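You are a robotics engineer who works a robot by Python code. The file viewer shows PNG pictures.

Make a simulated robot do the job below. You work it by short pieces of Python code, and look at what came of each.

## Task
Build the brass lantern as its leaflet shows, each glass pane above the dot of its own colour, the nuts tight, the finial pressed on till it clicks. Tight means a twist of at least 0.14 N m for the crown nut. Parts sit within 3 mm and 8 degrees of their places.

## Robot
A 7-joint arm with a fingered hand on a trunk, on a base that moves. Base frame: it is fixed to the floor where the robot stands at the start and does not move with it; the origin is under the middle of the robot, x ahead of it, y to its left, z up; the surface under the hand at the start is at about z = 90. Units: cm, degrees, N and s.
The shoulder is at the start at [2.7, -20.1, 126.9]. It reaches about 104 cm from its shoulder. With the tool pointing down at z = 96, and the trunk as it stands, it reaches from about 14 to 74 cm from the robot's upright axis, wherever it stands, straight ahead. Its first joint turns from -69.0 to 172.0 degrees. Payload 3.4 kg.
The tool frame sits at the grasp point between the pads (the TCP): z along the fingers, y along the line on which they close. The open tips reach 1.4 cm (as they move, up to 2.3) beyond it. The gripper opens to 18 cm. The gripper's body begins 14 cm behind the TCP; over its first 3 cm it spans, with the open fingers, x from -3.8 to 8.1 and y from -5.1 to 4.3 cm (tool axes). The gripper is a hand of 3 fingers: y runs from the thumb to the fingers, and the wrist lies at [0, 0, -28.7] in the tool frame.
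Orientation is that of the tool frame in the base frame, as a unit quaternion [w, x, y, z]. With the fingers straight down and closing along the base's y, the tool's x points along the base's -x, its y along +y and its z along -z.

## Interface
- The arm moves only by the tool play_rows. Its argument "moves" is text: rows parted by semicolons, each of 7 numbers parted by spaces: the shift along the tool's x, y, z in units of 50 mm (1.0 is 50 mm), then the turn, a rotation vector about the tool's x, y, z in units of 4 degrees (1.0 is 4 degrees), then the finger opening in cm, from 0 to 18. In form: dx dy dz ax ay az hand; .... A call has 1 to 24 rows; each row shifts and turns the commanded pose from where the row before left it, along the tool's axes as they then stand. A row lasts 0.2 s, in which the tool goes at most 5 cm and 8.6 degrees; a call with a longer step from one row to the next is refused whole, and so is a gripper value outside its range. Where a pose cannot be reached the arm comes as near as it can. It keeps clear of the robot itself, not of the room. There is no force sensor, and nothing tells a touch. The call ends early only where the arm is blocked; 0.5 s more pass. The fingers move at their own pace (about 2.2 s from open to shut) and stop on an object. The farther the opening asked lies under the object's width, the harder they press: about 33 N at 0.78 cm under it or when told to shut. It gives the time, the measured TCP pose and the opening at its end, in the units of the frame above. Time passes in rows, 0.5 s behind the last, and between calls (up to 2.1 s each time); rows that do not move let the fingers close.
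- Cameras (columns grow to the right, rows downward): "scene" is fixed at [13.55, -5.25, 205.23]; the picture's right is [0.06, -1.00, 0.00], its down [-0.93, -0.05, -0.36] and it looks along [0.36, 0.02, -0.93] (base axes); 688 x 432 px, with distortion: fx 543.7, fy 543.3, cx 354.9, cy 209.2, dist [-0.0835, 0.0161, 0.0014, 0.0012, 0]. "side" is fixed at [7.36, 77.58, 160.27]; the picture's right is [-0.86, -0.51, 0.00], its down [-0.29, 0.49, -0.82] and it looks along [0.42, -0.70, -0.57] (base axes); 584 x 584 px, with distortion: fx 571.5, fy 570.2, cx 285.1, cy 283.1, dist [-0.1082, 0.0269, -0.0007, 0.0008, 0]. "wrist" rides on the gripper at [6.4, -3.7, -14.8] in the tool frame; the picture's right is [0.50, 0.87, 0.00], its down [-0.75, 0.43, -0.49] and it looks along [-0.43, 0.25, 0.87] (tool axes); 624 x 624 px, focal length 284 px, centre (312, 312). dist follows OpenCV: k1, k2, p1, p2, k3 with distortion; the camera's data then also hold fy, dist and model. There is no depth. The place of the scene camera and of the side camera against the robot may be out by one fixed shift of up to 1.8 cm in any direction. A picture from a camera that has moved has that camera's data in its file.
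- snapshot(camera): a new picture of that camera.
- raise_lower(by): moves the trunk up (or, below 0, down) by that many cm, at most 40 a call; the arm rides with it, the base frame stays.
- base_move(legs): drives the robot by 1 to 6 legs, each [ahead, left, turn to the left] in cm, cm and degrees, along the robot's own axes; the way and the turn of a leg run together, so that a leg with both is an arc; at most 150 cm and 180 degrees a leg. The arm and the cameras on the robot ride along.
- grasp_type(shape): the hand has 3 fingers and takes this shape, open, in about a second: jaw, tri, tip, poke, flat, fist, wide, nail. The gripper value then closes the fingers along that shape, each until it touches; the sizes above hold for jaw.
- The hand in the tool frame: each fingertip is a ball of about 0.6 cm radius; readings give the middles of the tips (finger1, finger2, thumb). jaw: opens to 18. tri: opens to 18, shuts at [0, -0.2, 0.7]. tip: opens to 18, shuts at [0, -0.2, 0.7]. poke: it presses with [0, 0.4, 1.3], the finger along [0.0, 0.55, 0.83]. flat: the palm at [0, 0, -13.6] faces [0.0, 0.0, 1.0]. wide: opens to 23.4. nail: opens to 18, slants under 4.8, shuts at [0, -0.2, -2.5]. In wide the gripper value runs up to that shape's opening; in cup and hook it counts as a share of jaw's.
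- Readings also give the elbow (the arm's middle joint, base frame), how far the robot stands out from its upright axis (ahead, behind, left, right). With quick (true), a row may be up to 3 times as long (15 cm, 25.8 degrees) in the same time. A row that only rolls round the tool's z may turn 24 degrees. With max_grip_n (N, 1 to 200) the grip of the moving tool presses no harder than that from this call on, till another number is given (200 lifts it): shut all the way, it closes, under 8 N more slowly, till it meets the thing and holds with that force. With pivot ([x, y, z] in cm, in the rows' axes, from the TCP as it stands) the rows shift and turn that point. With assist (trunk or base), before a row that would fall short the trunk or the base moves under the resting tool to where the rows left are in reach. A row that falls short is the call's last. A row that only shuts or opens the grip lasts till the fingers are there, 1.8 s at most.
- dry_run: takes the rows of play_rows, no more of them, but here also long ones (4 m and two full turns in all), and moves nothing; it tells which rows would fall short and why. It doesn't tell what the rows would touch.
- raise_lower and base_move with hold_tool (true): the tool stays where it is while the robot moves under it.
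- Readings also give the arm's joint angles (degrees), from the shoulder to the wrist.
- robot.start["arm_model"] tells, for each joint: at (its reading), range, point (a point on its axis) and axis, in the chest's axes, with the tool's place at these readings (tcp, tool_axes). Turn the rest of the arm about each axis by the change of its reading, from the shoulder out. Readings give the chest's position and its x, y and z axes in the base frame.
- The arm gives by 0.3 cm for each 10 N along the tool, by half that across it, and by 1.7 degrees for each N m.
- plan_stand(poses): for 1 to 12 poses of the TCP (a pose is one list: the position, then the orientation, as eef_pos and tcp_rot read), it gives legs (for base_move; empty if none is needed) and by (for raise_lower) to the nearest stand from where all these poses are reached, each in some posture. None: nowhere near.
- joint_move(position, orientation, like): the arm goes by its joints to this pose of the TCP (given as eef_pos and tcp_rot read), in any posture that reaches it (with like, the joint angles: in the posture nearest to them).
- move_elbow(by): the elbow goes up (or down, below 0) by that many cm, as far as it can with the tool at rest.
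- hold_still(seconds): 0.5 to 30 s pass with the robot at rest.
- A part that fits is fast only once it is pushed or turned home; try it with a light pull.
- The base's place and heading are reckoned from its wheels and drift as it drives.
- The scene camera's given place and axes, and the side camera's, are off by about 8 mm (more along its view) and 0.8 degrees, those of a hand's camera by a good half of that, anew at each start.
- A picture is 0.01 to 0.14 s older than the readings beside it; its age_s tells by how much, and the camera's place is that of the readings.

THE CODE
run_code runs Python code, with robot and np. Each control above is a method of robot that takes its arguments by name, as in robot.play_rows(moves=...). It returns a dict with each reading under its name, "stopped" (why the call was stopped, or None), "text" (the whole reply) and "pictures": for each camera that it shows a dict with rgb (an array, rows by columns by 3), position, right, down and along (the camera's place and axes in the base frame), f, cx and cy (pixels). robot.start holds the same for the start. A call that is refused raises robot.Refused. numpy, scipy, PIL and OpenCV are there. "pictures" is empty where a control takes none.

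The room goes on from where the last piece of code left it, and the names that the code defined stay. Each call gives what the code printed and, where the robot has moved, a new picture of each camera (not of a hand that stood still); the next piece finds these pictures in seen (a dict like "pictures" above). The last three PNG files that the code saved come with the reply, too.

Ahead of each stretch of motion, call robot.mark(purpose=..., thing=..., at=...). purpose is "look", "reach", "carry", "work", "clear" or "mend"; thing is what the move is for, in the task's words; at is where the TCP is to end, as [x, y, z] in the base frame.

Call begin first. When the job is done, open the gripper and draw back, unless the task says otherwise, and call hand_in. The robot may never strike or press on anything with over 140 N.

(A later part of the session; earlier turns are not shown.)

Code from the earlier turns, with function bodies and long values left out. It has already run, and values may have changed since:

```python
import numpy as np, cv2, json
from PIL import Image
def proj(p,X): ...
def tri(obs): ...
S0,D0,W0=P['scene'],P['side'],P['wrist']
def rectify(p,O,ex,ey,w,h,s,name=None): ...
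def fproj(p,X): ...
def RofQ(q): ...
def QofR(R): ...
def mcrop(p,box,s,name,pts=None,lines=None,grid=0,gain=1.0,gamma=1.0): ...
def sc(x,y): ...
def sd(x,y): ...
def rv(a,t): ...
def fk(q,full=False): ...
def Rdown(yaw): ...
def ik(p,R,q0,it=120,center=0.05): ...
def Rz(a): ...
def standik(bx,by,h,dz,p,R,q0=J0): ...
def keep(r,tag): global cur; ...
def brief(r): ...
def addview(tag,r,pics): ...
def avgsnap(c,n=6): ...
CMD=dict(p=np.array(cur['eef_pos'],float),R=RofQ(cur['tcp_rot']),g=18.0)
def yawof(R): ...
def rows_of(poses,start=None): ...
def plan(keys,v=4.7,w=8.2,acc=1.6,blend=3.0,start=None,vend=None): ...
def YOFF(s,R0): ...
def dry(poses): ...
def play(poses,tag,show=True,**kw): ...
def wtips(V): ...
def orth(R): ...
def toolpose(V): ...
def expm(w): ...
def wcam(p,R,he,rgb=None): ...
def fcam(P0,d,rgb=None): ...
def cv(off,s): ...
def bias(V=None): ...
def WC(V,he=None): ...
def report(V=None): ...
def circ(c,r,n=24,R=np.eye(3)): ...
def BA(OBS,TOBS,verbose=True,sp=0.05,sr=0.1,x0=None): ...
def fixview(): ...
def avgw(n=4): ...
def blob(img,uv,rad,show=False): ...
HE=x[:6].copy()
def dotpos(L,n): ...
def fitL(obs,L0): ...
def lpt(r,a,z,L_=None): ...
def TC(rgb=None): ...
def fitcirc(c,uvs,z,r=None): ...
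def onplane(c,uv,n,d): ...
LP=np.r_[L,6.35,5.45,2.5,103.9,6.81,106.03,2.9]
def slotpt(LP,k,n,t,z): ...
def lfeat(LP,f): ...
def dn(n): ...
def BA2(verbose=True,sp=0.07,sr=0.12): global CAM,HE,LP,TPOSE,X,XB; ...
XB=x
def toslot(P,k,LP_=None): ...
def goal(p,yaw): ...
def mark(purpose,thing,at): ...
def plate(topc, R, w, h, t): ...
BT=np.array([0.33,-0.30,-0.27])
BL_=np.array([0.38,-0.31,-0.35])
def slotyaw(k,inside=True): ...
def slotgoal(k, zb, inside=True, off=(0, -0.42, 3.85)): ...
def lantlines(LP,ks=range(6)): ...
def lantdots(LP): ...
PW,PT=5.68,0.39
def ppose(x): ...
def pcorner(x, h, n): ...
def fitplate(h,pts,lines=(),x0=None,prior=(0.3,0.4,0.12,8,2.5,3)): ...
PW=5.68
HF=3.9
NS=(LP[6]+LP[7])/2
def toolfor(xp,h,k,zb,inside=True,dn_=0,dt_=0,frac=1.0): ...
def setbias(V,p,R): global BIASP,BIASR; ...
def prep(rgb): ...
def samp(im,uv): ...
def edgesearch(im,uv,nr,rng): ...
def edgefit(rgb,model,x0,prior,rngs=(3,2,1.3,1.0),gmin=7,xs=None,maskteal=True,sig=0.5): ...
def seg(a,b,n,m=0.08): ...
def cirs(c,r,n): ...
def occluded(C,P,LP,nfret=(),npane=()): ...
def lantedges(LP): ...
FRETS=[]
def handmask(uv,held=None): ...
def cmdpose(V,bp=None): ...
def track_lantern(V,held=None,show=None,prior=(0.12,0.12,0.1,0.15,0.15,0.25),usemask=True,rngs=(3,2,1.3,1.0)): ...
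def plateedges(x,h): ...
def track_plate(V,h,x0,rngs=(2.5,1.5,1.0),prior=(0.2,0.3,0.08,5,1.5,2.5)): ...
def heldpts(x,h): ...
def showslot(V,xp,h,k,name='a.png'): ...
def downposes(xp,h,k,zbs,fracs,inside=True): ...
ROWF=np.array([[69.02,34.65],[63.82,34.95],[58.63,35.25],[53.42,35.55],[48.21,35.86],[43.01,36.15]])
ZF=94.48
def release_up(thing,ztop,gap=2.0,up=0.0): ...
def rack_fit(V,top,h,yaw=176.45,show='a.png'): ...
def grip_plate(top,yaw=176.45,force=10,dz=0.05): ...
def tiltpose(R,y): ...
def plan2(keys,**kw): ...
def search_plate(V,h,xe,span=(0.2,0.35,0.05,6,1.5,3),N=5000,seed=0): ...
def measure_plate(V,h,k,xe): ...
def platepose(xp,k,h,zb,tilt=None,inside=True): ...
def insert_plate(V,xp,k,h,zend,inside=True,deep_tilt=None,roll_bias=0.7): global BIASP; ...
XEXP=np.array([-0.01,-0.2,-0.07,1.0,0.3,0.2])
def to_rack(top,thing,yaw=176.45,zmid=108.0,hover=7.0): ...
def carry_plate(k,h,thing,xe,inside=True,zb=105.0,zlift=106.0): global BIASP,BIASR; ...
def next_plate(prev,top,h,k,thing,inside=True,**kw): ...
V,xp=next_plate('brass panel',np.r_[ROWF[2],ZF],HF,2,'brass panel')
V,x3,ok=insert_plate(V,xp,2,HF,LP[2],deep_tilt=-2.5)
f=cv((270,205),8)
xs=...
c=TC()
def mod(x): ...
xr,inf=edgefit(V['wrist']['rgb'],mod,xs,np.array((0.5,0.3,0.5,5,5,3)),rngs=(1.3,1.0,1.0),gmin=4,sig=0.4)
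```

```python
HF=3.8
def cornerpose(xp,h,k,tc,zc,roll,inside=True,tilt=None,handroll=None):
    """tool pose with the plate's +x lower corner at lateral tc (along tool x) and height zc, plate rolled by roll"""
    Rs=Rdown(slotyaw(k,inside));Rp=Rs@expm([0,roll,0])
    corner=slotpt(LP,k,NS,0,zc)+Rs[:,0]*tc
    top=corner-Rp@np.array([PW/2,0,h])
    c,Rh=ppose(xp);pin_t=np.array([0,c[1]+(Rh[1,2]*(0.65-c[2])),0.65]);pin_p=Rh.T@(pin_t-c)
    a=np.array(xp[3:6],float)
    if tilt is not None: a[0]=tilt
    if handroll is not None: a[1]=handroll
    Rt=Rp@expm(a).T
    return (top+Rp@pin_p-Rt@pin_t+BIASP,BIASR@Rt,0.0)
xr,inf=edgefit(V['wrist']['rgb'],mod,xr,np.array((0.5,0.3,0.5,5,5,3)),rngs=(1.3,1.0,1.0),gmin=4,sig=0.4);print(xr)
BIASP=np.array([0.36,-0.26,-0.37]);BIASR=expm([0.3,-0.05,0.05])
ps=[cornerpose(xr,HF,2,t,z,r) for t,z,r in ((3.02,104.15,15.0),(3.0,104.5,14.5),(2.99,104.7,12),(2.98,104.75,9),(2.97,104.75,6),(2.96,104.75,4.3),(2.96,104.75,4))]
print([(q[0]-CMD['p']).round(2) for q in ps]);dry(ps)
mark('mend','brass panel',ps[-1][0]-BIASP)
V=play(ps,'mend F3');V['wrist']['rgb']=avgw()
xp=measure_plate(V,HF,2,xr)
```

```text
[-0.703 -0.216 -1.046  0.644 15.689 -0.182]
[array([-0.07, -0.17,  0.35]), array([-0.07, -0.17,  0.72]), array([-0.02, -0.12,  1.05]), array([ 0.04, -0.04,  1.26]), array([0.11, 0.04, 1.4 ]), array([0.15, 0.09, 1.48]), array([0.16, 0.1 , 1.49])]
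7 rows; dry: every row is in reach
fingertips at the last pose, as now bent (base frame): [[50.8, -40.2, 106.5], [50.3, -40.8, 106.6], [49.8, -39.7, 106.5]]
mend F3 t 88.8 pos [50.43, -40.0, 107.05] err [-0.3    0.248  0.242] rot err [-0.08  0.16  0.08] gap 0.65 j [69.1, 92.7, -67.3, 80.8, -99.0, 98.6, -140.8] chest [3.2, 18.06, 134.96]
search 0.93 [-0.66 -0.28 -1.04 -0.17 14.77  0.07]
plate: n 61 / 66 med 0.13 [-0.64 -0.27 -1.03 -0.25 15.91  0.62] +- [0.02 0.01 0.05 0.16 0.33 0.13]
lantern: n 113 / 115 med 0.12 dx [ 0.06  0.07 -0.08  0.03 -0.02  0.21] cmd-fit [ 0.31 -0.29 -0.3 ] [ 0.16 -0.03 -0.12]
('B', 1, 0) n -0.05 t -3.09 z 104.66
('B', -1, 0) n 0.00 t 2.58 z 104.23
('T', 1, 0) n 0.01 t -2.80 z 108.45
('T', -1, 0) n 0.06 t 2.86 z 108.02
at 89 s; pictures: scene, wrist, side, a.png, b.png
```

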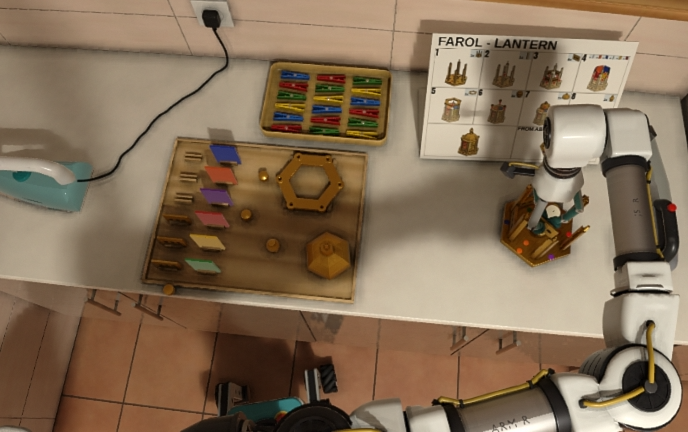

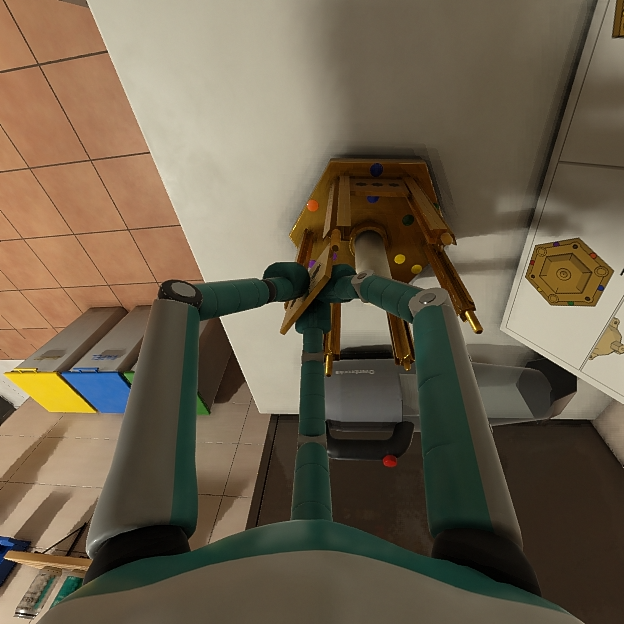

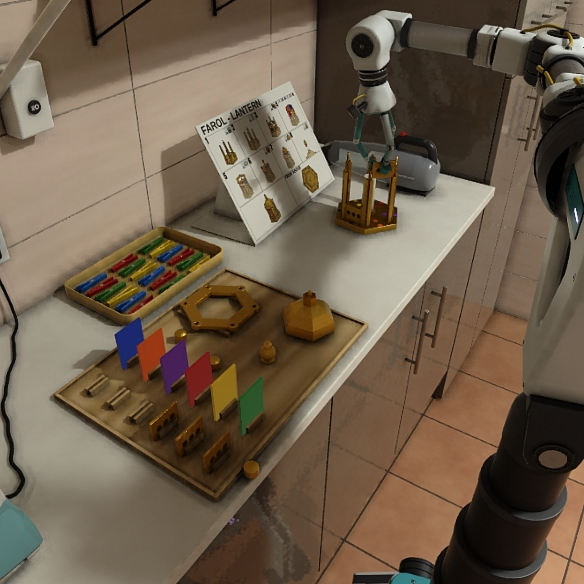

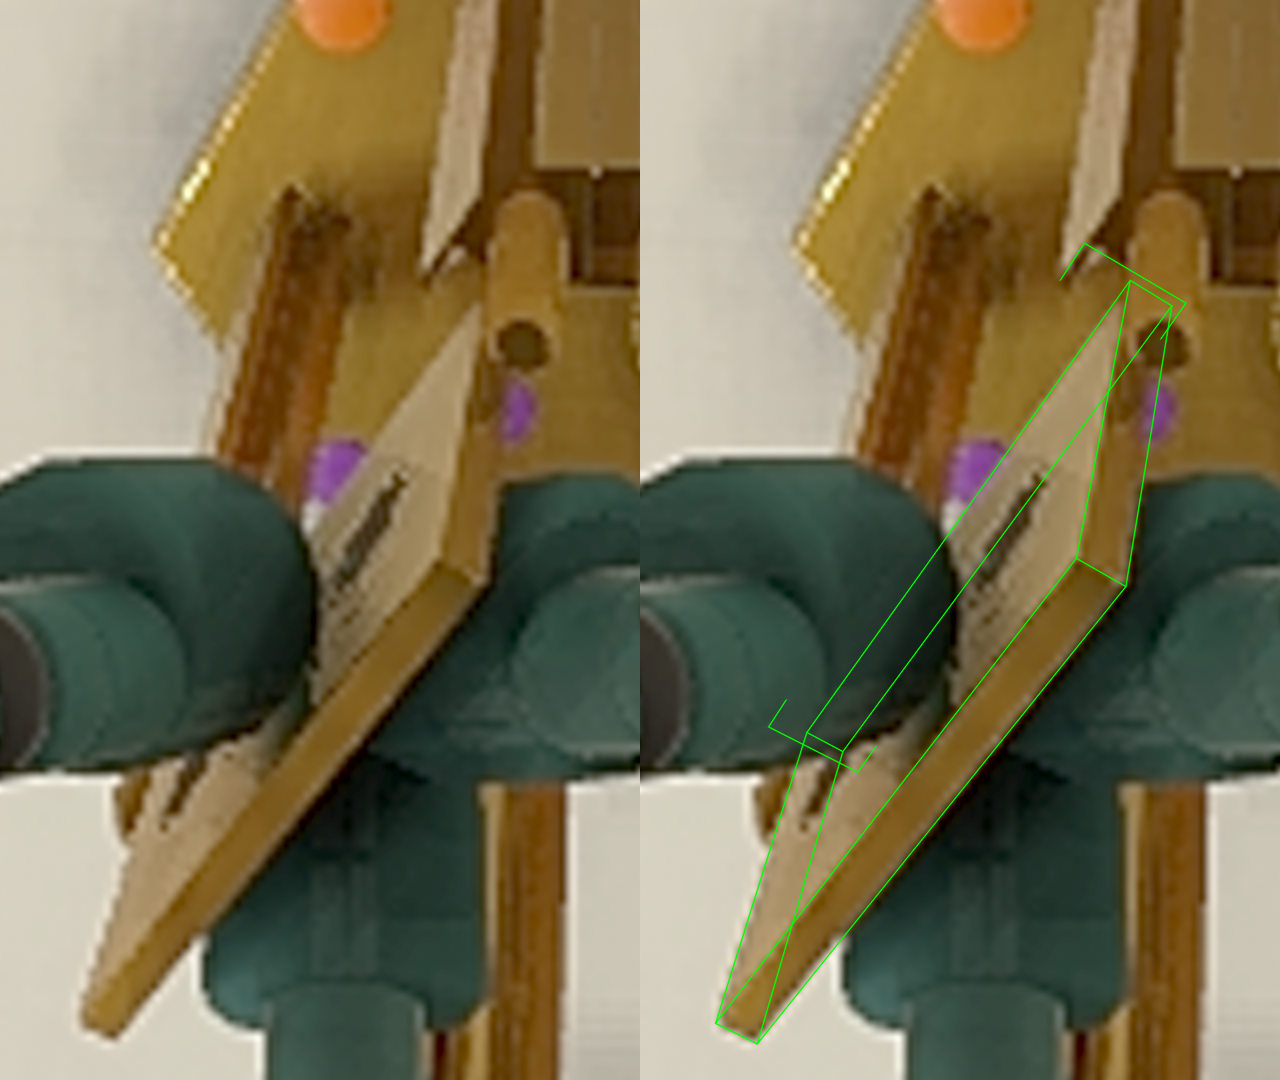

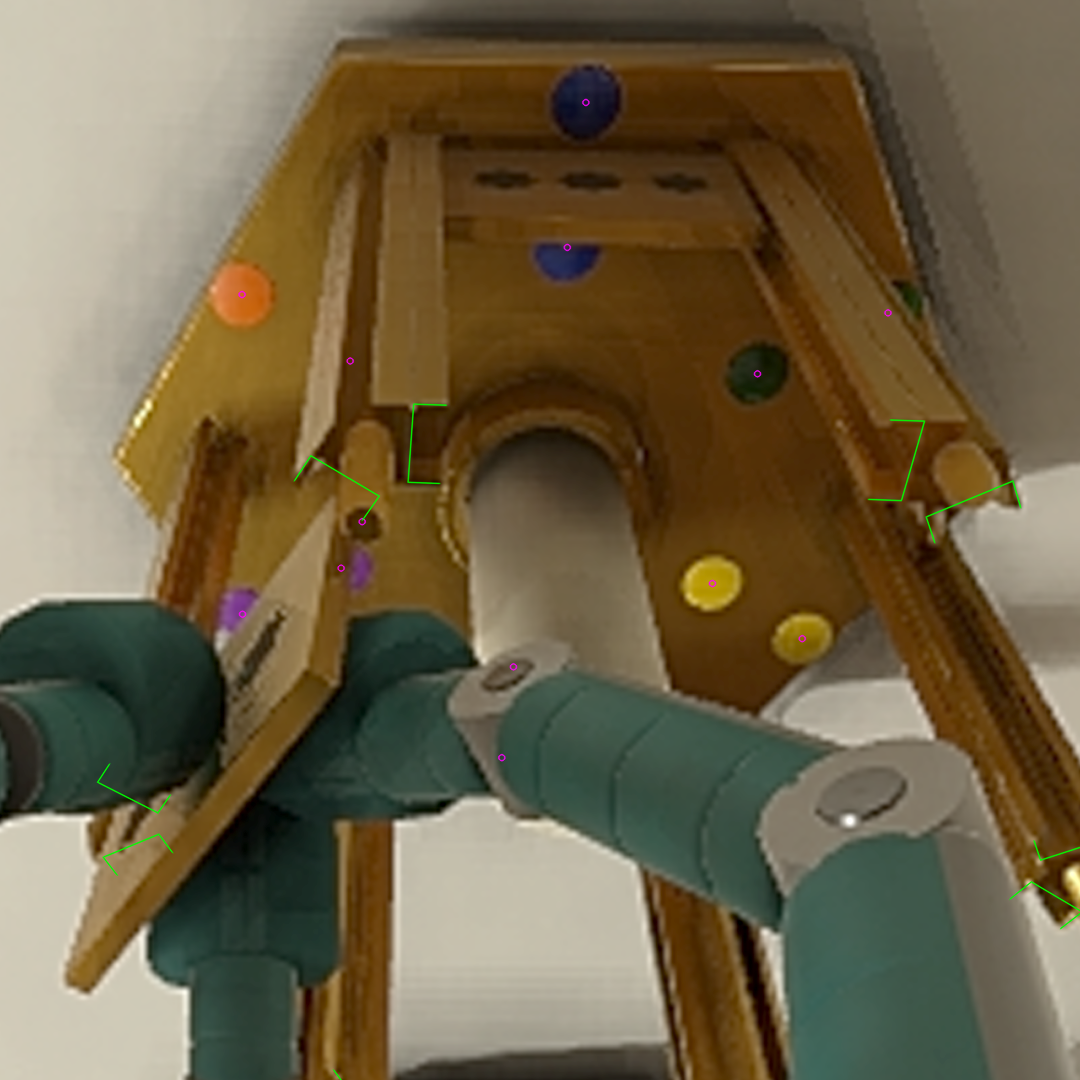

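```python
ENTRY=[(2.96,104.6,4),(2.96,104.36,4),(2.93,104.28,4),(2.83,104.2,4),(2.76,104.12,4),(2.75,103.85,3.6),(2.79,103.4,2.2),(2.83,102.8,0.8),(2.84,102.3,0.2),(2.84,102.1,0)]
def enter(V,xp,k,h,inside=True,lead=()):
    setbias(V,*V['fit'])
    ps=[cornerpose(xp,h,k,t,z,r,inside) for t,z,r in list(lead)+ENTRY]
    V2=play(ps,'enter %d'%k);V2['wrist']['rgb']=avgw(2)
    x2,inf=track_plate(V2,h,xp,rngs=(1.5,1.0));p,R,_=track_lantern(V2,heldpts(x2,h))
    dzb=(V2['cmd']['p']-p)[2]-BIASP[2]
    ok=abs(x2[2]-xp[2])<0.2 and abs(dzb)<0.25 and inf['med']<0.25 and abs(x2[4]-xp[4])<3
    print('entry ok' if ok else 'ENTRY DOUBT',round(dzb,2));showslot(V2,x2,h,k)
    return V2,x2,ok
V,x2,ok=enter(V,xp,2,HF)
```

```text
enter 2 t 91.2 pos [50.48, -40.02, 104.87] err [-0.227  0.277  0.43 ] rot err [0.01 0.05 0.03] gap 0.66 j [67.4, 89.9, -68.2, 79.6, -102.0, 99.5, -140.0] chest [3.2, 18.03, 134.98]
plate: n 56 / 66 med 0.22 [-0.63 -0.25 -0.99  0.05 16.98  0.08] +- [0.03 0.02 0.07 0.19 0.46 0.16]
lantern: n 112 / 113 med 0.16 dx [ 0.08  0.11  0.08  0.09 -0.03  0.13] cmd-fit [ 0.29 -0.43 -0.46] [-0.04 -0.01 -0.05]
entry ok -0.16
('B', 1, 0) n 0.10 t -3.05 z 102.28
('B', -1, 0) n 0.06 t 2.63 z 102.16
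('T', 1, 0) n 0.07 t -2.97 z 106.08
('T', -1, 0) n 0.03 t 2.71 z 105.96
at 91 s; pictures: scene, wrist, side, a.png, b.png
```

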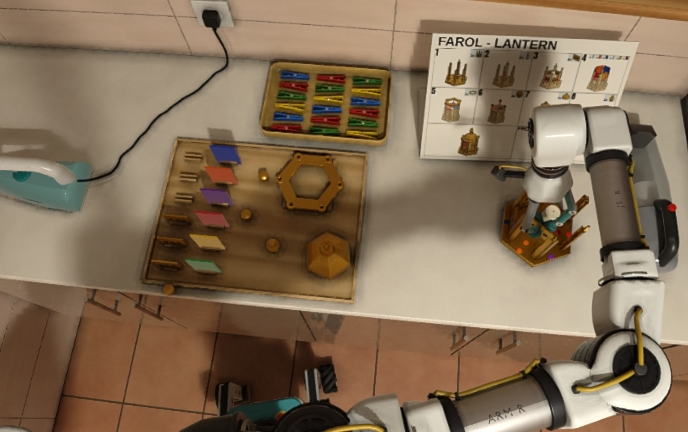

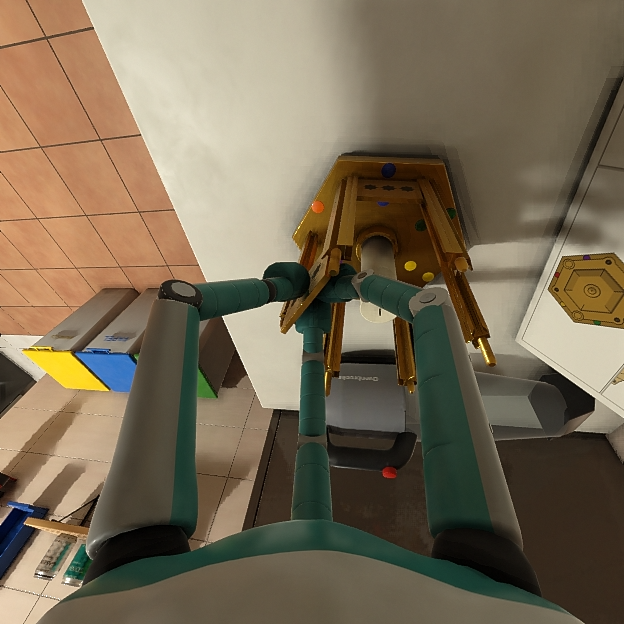

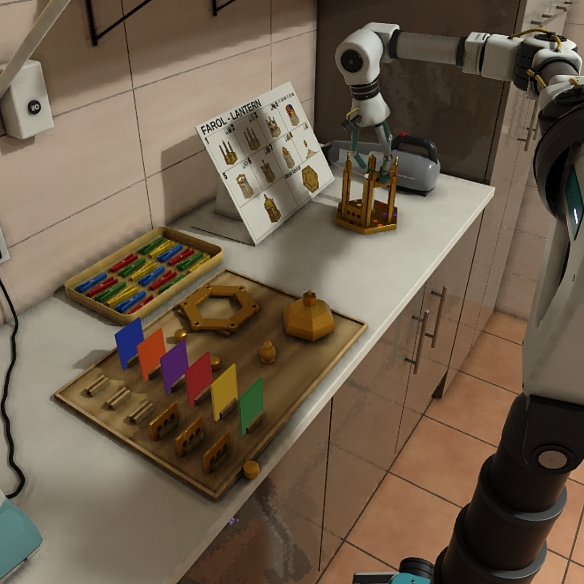

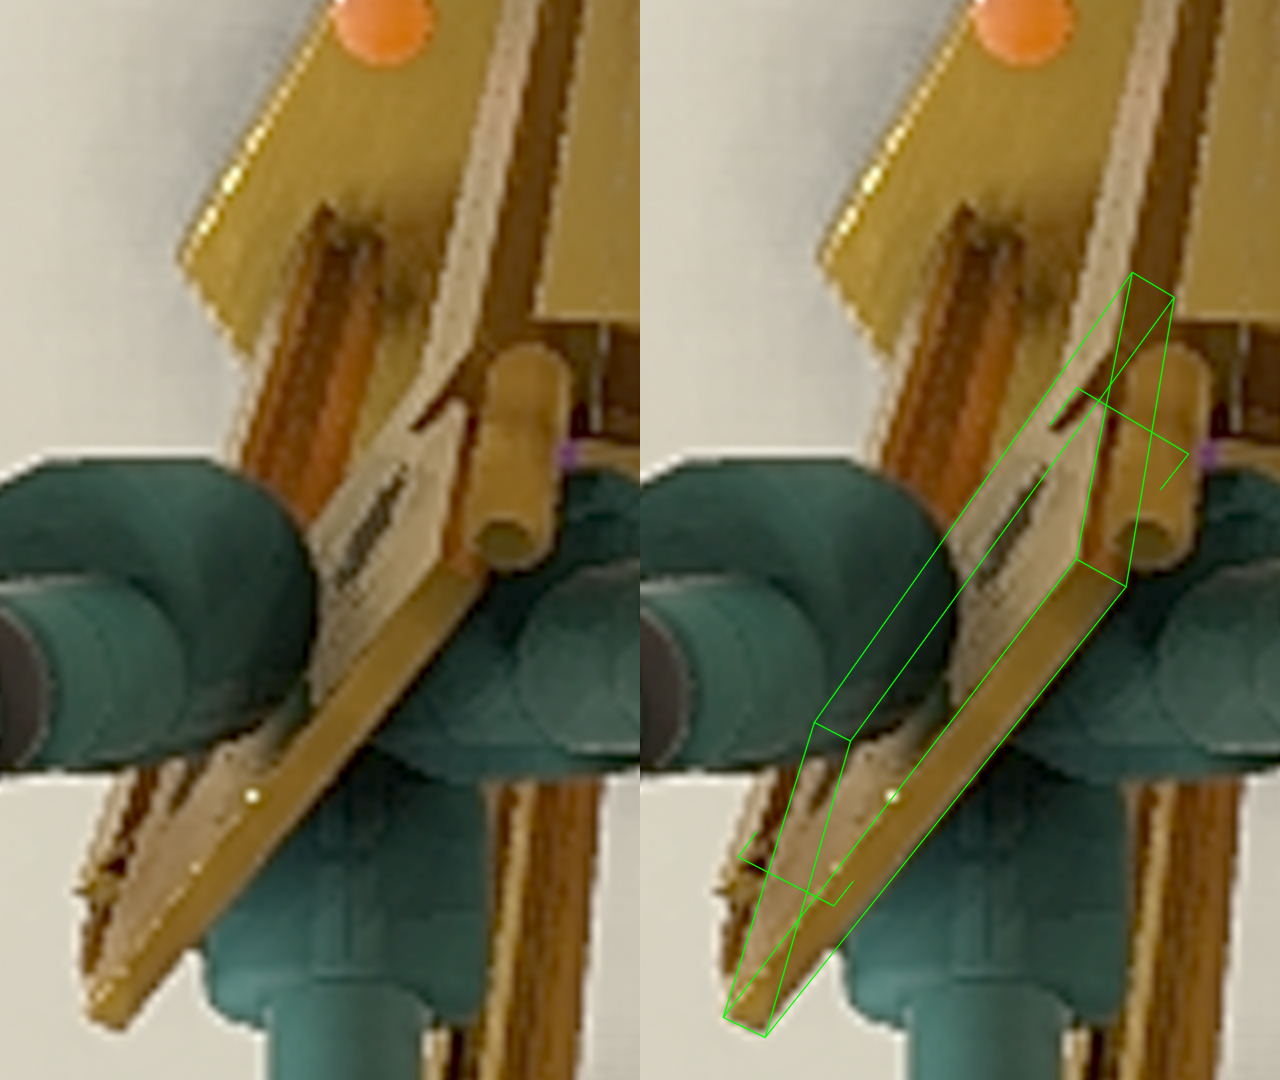

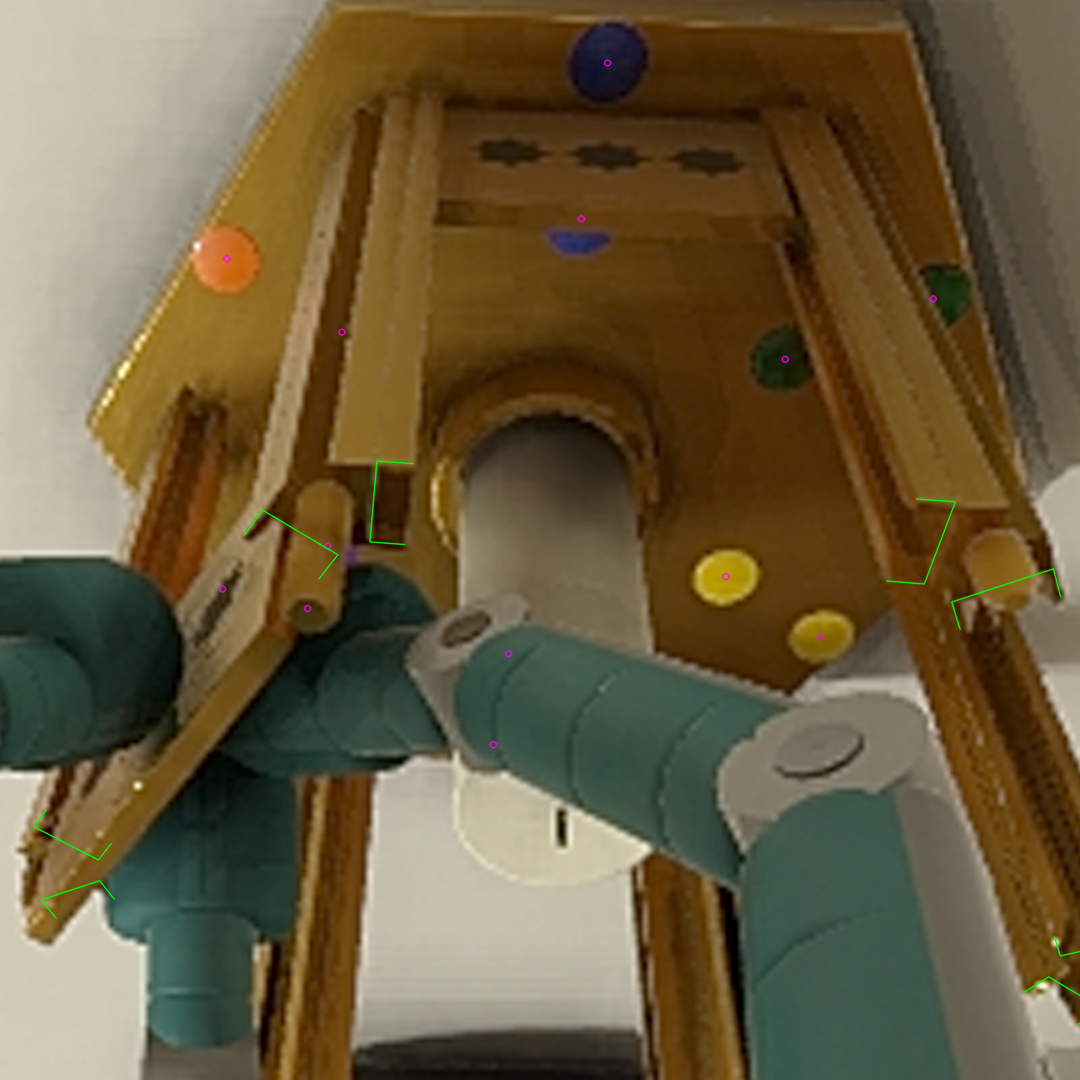

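```python
BIASP=np.array([0.33,-0.33,-0.42]);BIASR=expm([0.1,-0.02,0])
xq=x2.copy();xq[4]=16.0
ps=[cornerpose(xq,HF,2,2.88,z,0,tilt=tl,handroll=hr) for z,hr,tl in ((101.8,15.5,0),(101.4,14,0),(101.1,11.5,-0.3),(100.8,8.5,-0.8),(100.6,5.5,-1.3),(100.4,3,-1.8),(100.2,1.2,-2.1),(100.0,0.3,-2.3),(99.9,0,-2.3))]
print([(q[0]-CMD['p']).round(2) for q in ps])
V=play(ps,'unroll F3');V['wrist']['rgb']=avgw()
x3=measure_plate(V,HF,2,[-0.15,-0.25,-1.0,-2,0.5,0.2])
```

```text
[array([ 0.02, -0.01, -0.38]), array([ 0.01, -0.03, -0.78]), array([-0.  , -0.05, -1.07]), array([-0.02, -0.08, -1.37]), array([-0.04, -0.11, -1.57]), array([-0.05, -0.13, -1.77]), array([-0.06, -0.15, -1.97]), array([-0.07, -0.16, -2.17]), array([-0.07, -0.16, -2.27])]
unroll F3 t 93.3 pos [50.49, -40.09, 102.49] err [-0.15   0.371  0.318] rot err [-0.4   0.07  0.15] gap 0.65 j [63.9, 96.9, -73.1, 77.0, -84.2, 83.5, -148.5] chest [3.09, 18.09, 134.97]
search 0.84 [ 0.06 -0.62 -1.02 -5.15  1.9   1.72]
plate: n 53 / 66 med 0.37 [ 0.02 -0.57 -0.98 -4.84 -1.62  1.99] +- [0.03 0.01 0.06 0.23 0.68 0.19]
lantern: n 89 / 92 med 0.20 dx [ 0.04  0.12  0.03 -0.02 -0.05  0.08] cmd-fit [ 0.28 -0.43 -0.43] [ 0.43 -0.06 -0.24]
('B', 1, 0) n 0.01 t -3.03 z 99.72
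('B', -1, 0) n 0.18 t 2.64 z 99.91
('T', 1, 0) n 0.19 t -3.16 z 103.51
('T', -1, 0) n 0.36 t 2.51 z 103.70
at 93 s; pictures: scene, wrist, side, a.png, b.png
```

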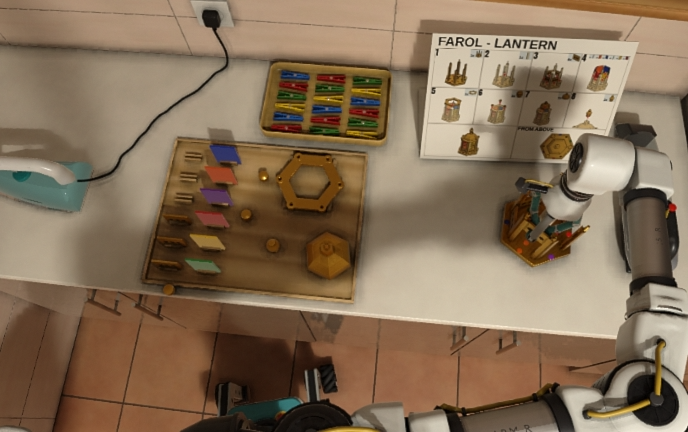

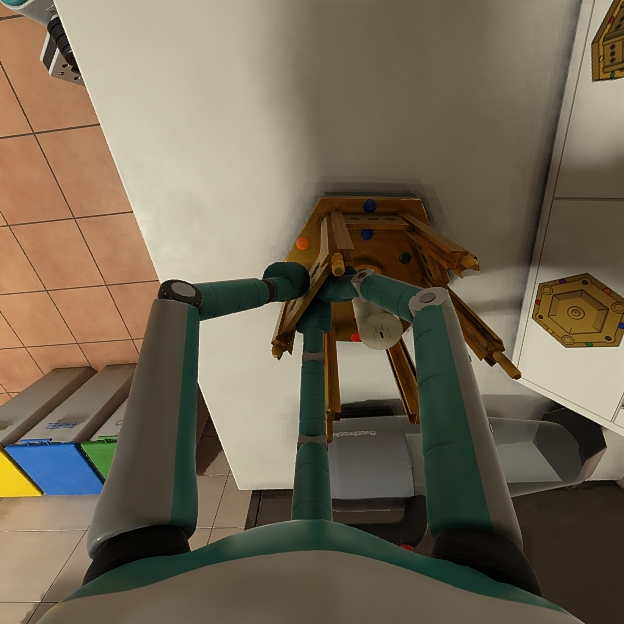

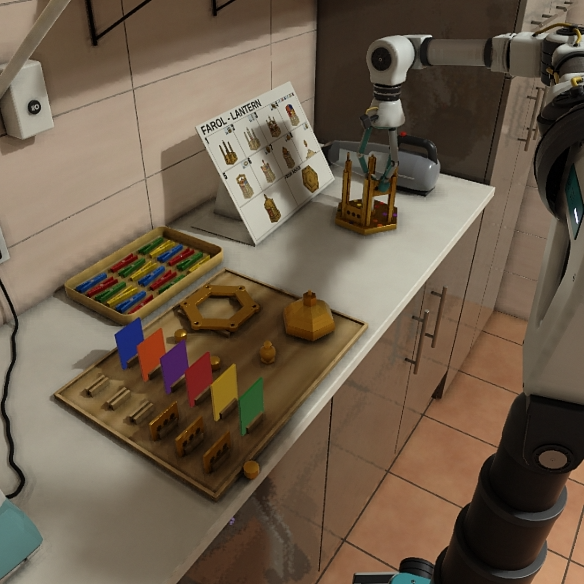

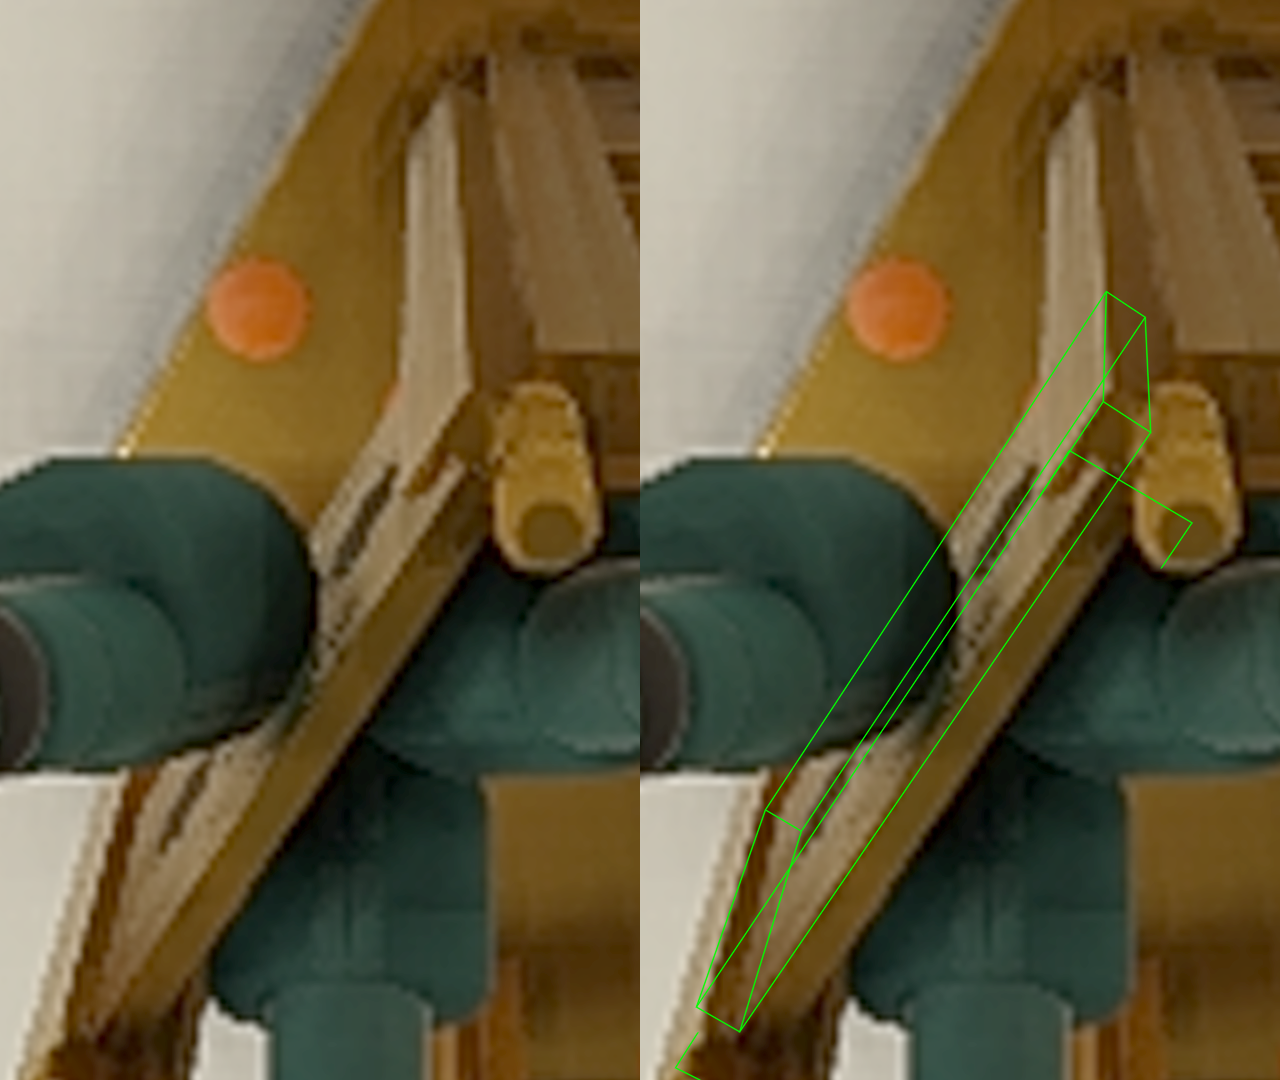

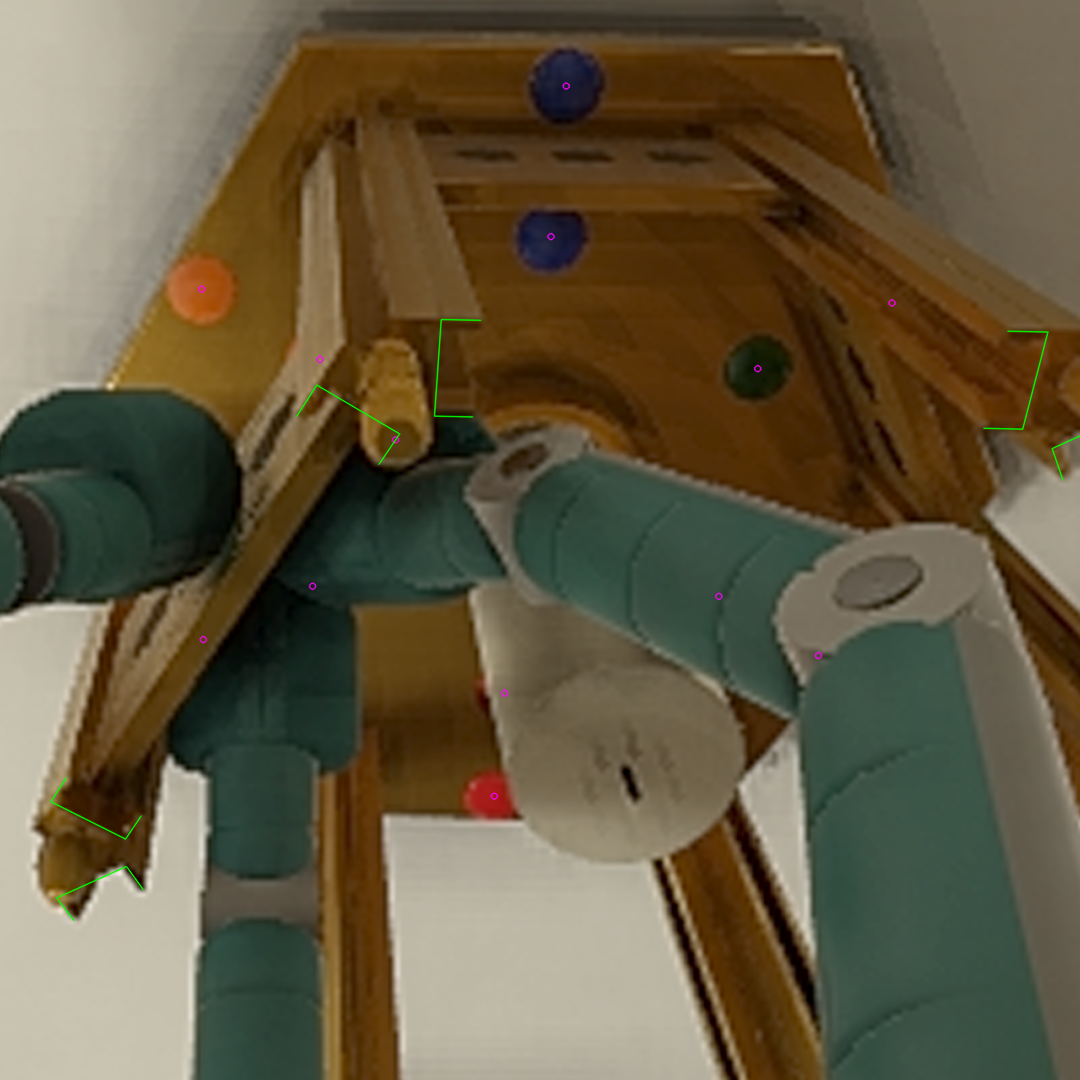

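```python
x3,inf=track_plate(V,HF,np.array([-0.12,-0.25,-1.1,-2.0,0.5,0.2]),rngs=(1.5,1.0),prior=(0.1,0.2,0.1,2,0.7,1.5))
p,R=V['fit'];print('tcp in slot',toslot(p,2))
for n in (('B',1,0),('B',-1,0),('T',1,0),('T',-1,0)): print(n,toslot(p+R@pcorner(x3,HF,n),2)-[NS,0,0])
zb=(p+R@pcorner(x3,HF,('B',0,0)))[2]
if inf['med']<0.25 and 99.5<zb<100.2:
    P0=CMD['p'].copy();Rc=CMD['R'];dz=zb-(LP[2]-0.1)
    mark('work','brass panel',p-[0,0,dz])
    ps=plan([(P0-[0,0,dz-1],Rc,0.0,1.1),(P0-[0,0,dz],Rc,0.0,0.45)],blend=0.3)
    V=play(ps,'F3 down');V['wrist']['rgb']=avgw(2)
    x4,inf=track_plate(V,HF,x3,rngs=(1.5,1.0),prior=(0.1,0.2,0.1,2,0.7,1.5));track_lantern(V,heldpts(x4,HF));showslot(V,x4,HF,2)
```

```text
plate: n 56 / 66 med 0.10 [-0.13 -0.28 -1.15 -0.75  1.03  0.19] +- [0.02 0.02 0.06 0.19 0.4  0.16]
tcp in slot [[  5.626  -0.301 102.602]]
('B', 1, 0) [[  0.081  -3.061 100.004]]
('B', -1, 0) [[ 0.071  2.619 99.929]]
('T', 1, 0) [[ -0.01   -3.011 103.802]]
('T', -1, 0) [[ -0.02    2.668 103.728]]
F3 down t 95.4 pos [50.35, -40.1, 94.75] err [-0.29   0.361  0.759] rot err [-0.3  -0.14  0.25] gap 0.66 j [58.1, 94.1, -79.0, 74.4, -81.2, 72.1, -149.7] chest [3.03, 18.18, 134.95]
plate: n 51 / 66 med 0.26 [-0.15 -0.28 -1.21 -0.85  1.26  0.06] +- [0.03 0.02 0.08 0.25 0.51 0.18]
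lantern: n 30 / 32 med 0.14 dx [ 0.06  0.15  0.06 -0.    0.04  0.02] cmd-fit [ 0.3  -0.43 -0.88] [ 0.38  0.09 -0.15]
('B', 1, 0) n 0.09 t -3.05 z 92.35
('B', -1, 0) n 0.07 t 2.62 z 92.24
('T', 1, 0) n 0.01 t -2.98 z 96.14
('T', -1, 0) n -0.01 t 2.70 z 96.03
at 95 s; pictures: scene, wrist, side, a.png, b.png
```

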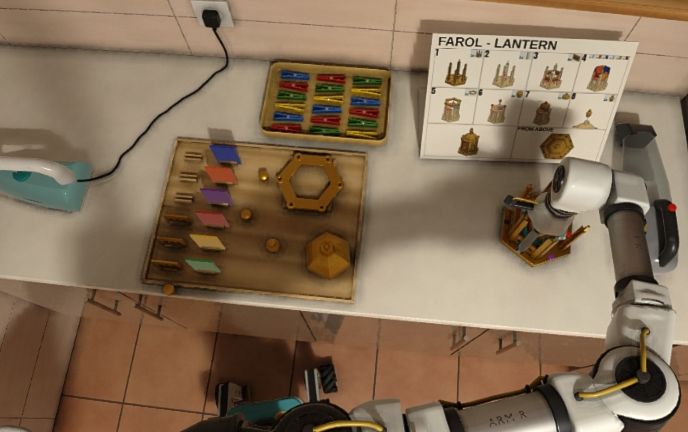

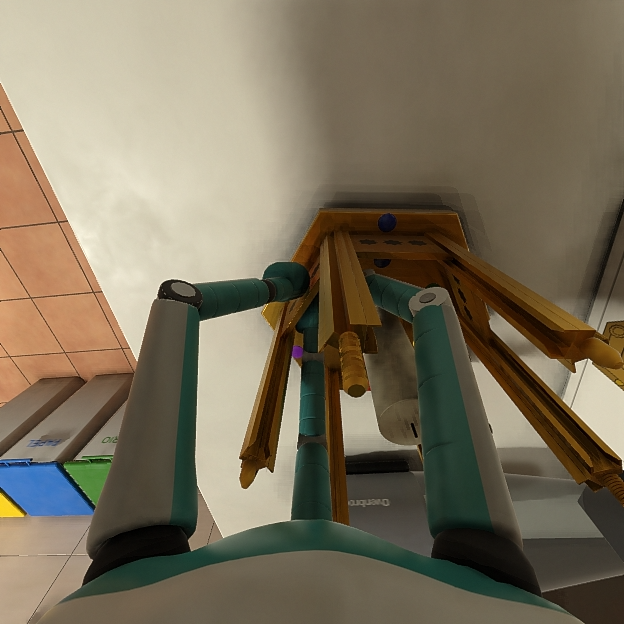

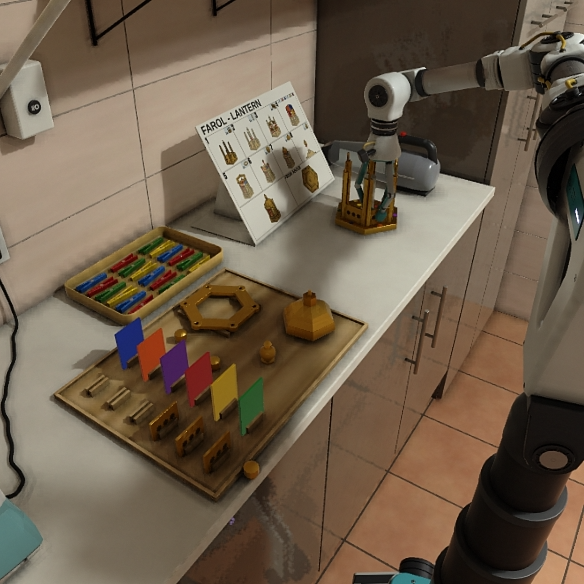

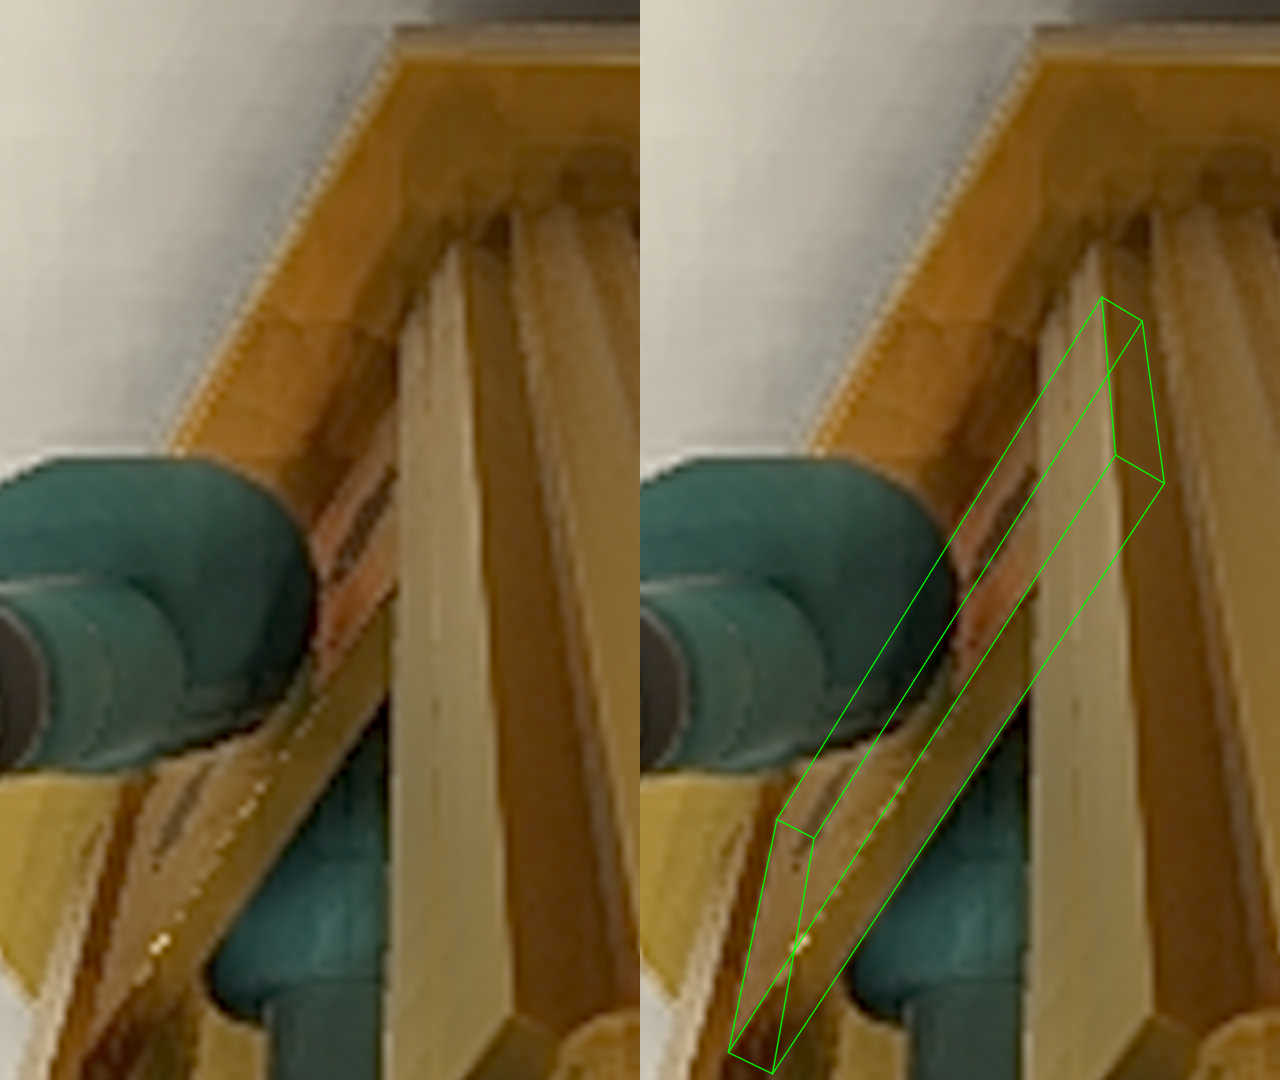

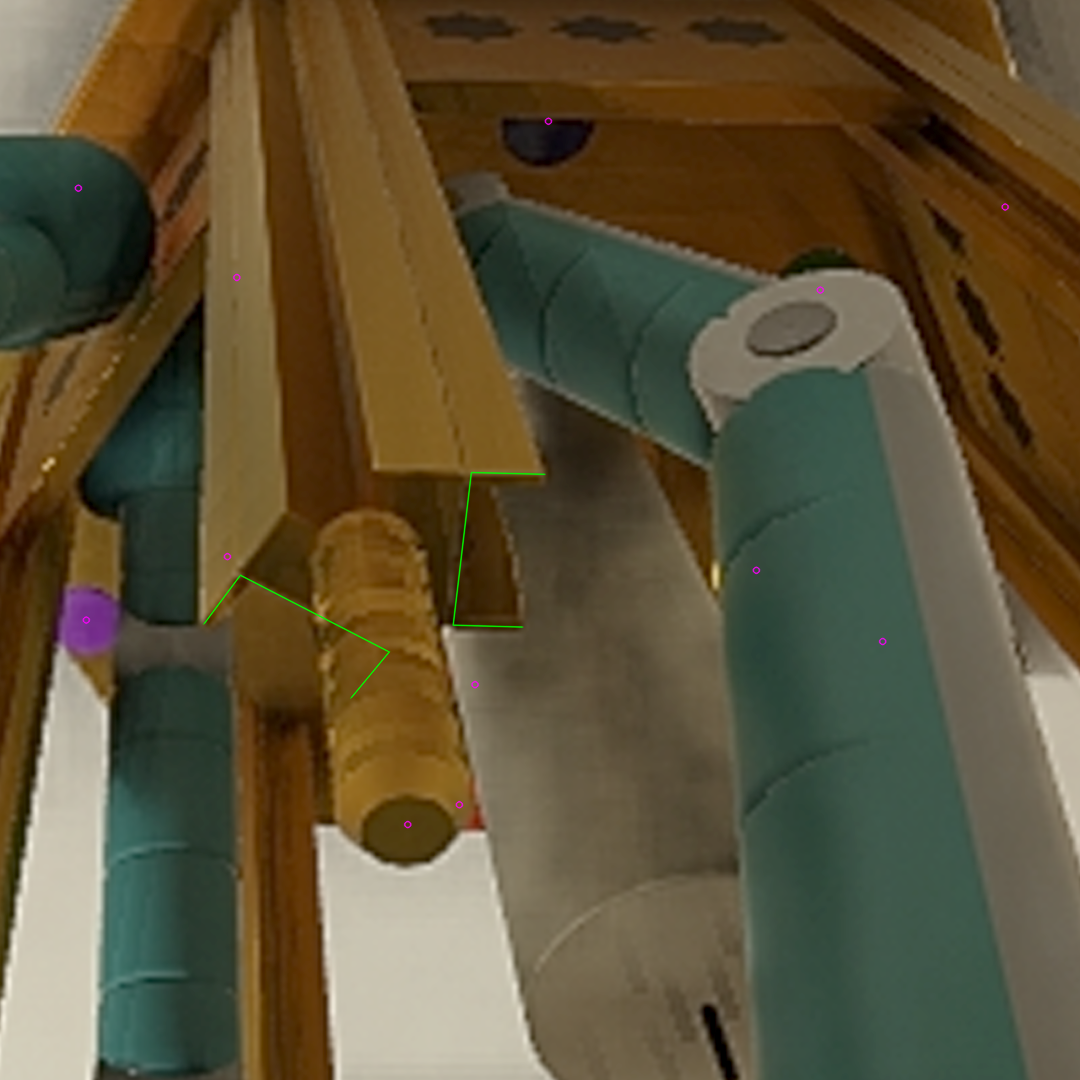

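```python
FRETS.append(2)
Va=release_up('brass panel',110.5,up=0.4)
Va['wrist']['rgb']=avgw();track_lantern(Va)
def fretlines(ks,h=HF,z0=None): 
    ls=[]
    for k in ks: ls+=plate(slotpt(LP,k,NS,0,(LP[2] if z0 is None else z0)+h),Rdown(slotyaw(k)),PW,h,PT)[:1]
    return ls
c=wcam(*Va['fit'],HE,Va['wrist']['rgb'])
mcrop(c,(265,165,465,365),6,'a.png',pts=lantdots(LP),lines=lantlines(LP)+fretlines(FRETS),gamma=0.75)
Dn=avgsnap('side',4);cD=fcam(D0,XB[12:18],Dn['rgb'])
a=mcrop(cD,(330,170,405,240),10,None,gamma=0.7);b=mcrop(cD,(330,170,405,240),10,None,gamma=0.7,lines=fretlines(FRETS))
Image.fromarray(np.hstack([a,b])).save('b.png')
```

```text
clear brass panel t 97.9 pos [50.26, -40.16, 110.47] err [-0.38   0.301  0.32 ] rot err [-0.25 -0.24  0.25] gap 2.22 j [64.4, 97.4, -61.5, 76.8, -86.8, 95.2, -148.2] chest [3.06, 18.01, 134.94]
lantern: n 112 / 118 med 0.16 dx [ 0.06  0.07  0.09 -0.03 -0.07  0.11] cmd-fit [ 0.26 -0.4  -0.44] [ 0.28  0.14 -0.3 ]
side diff 0.8222940905110402
at 98 s; pictures: scene, wrist, side, a.png, b.png
```

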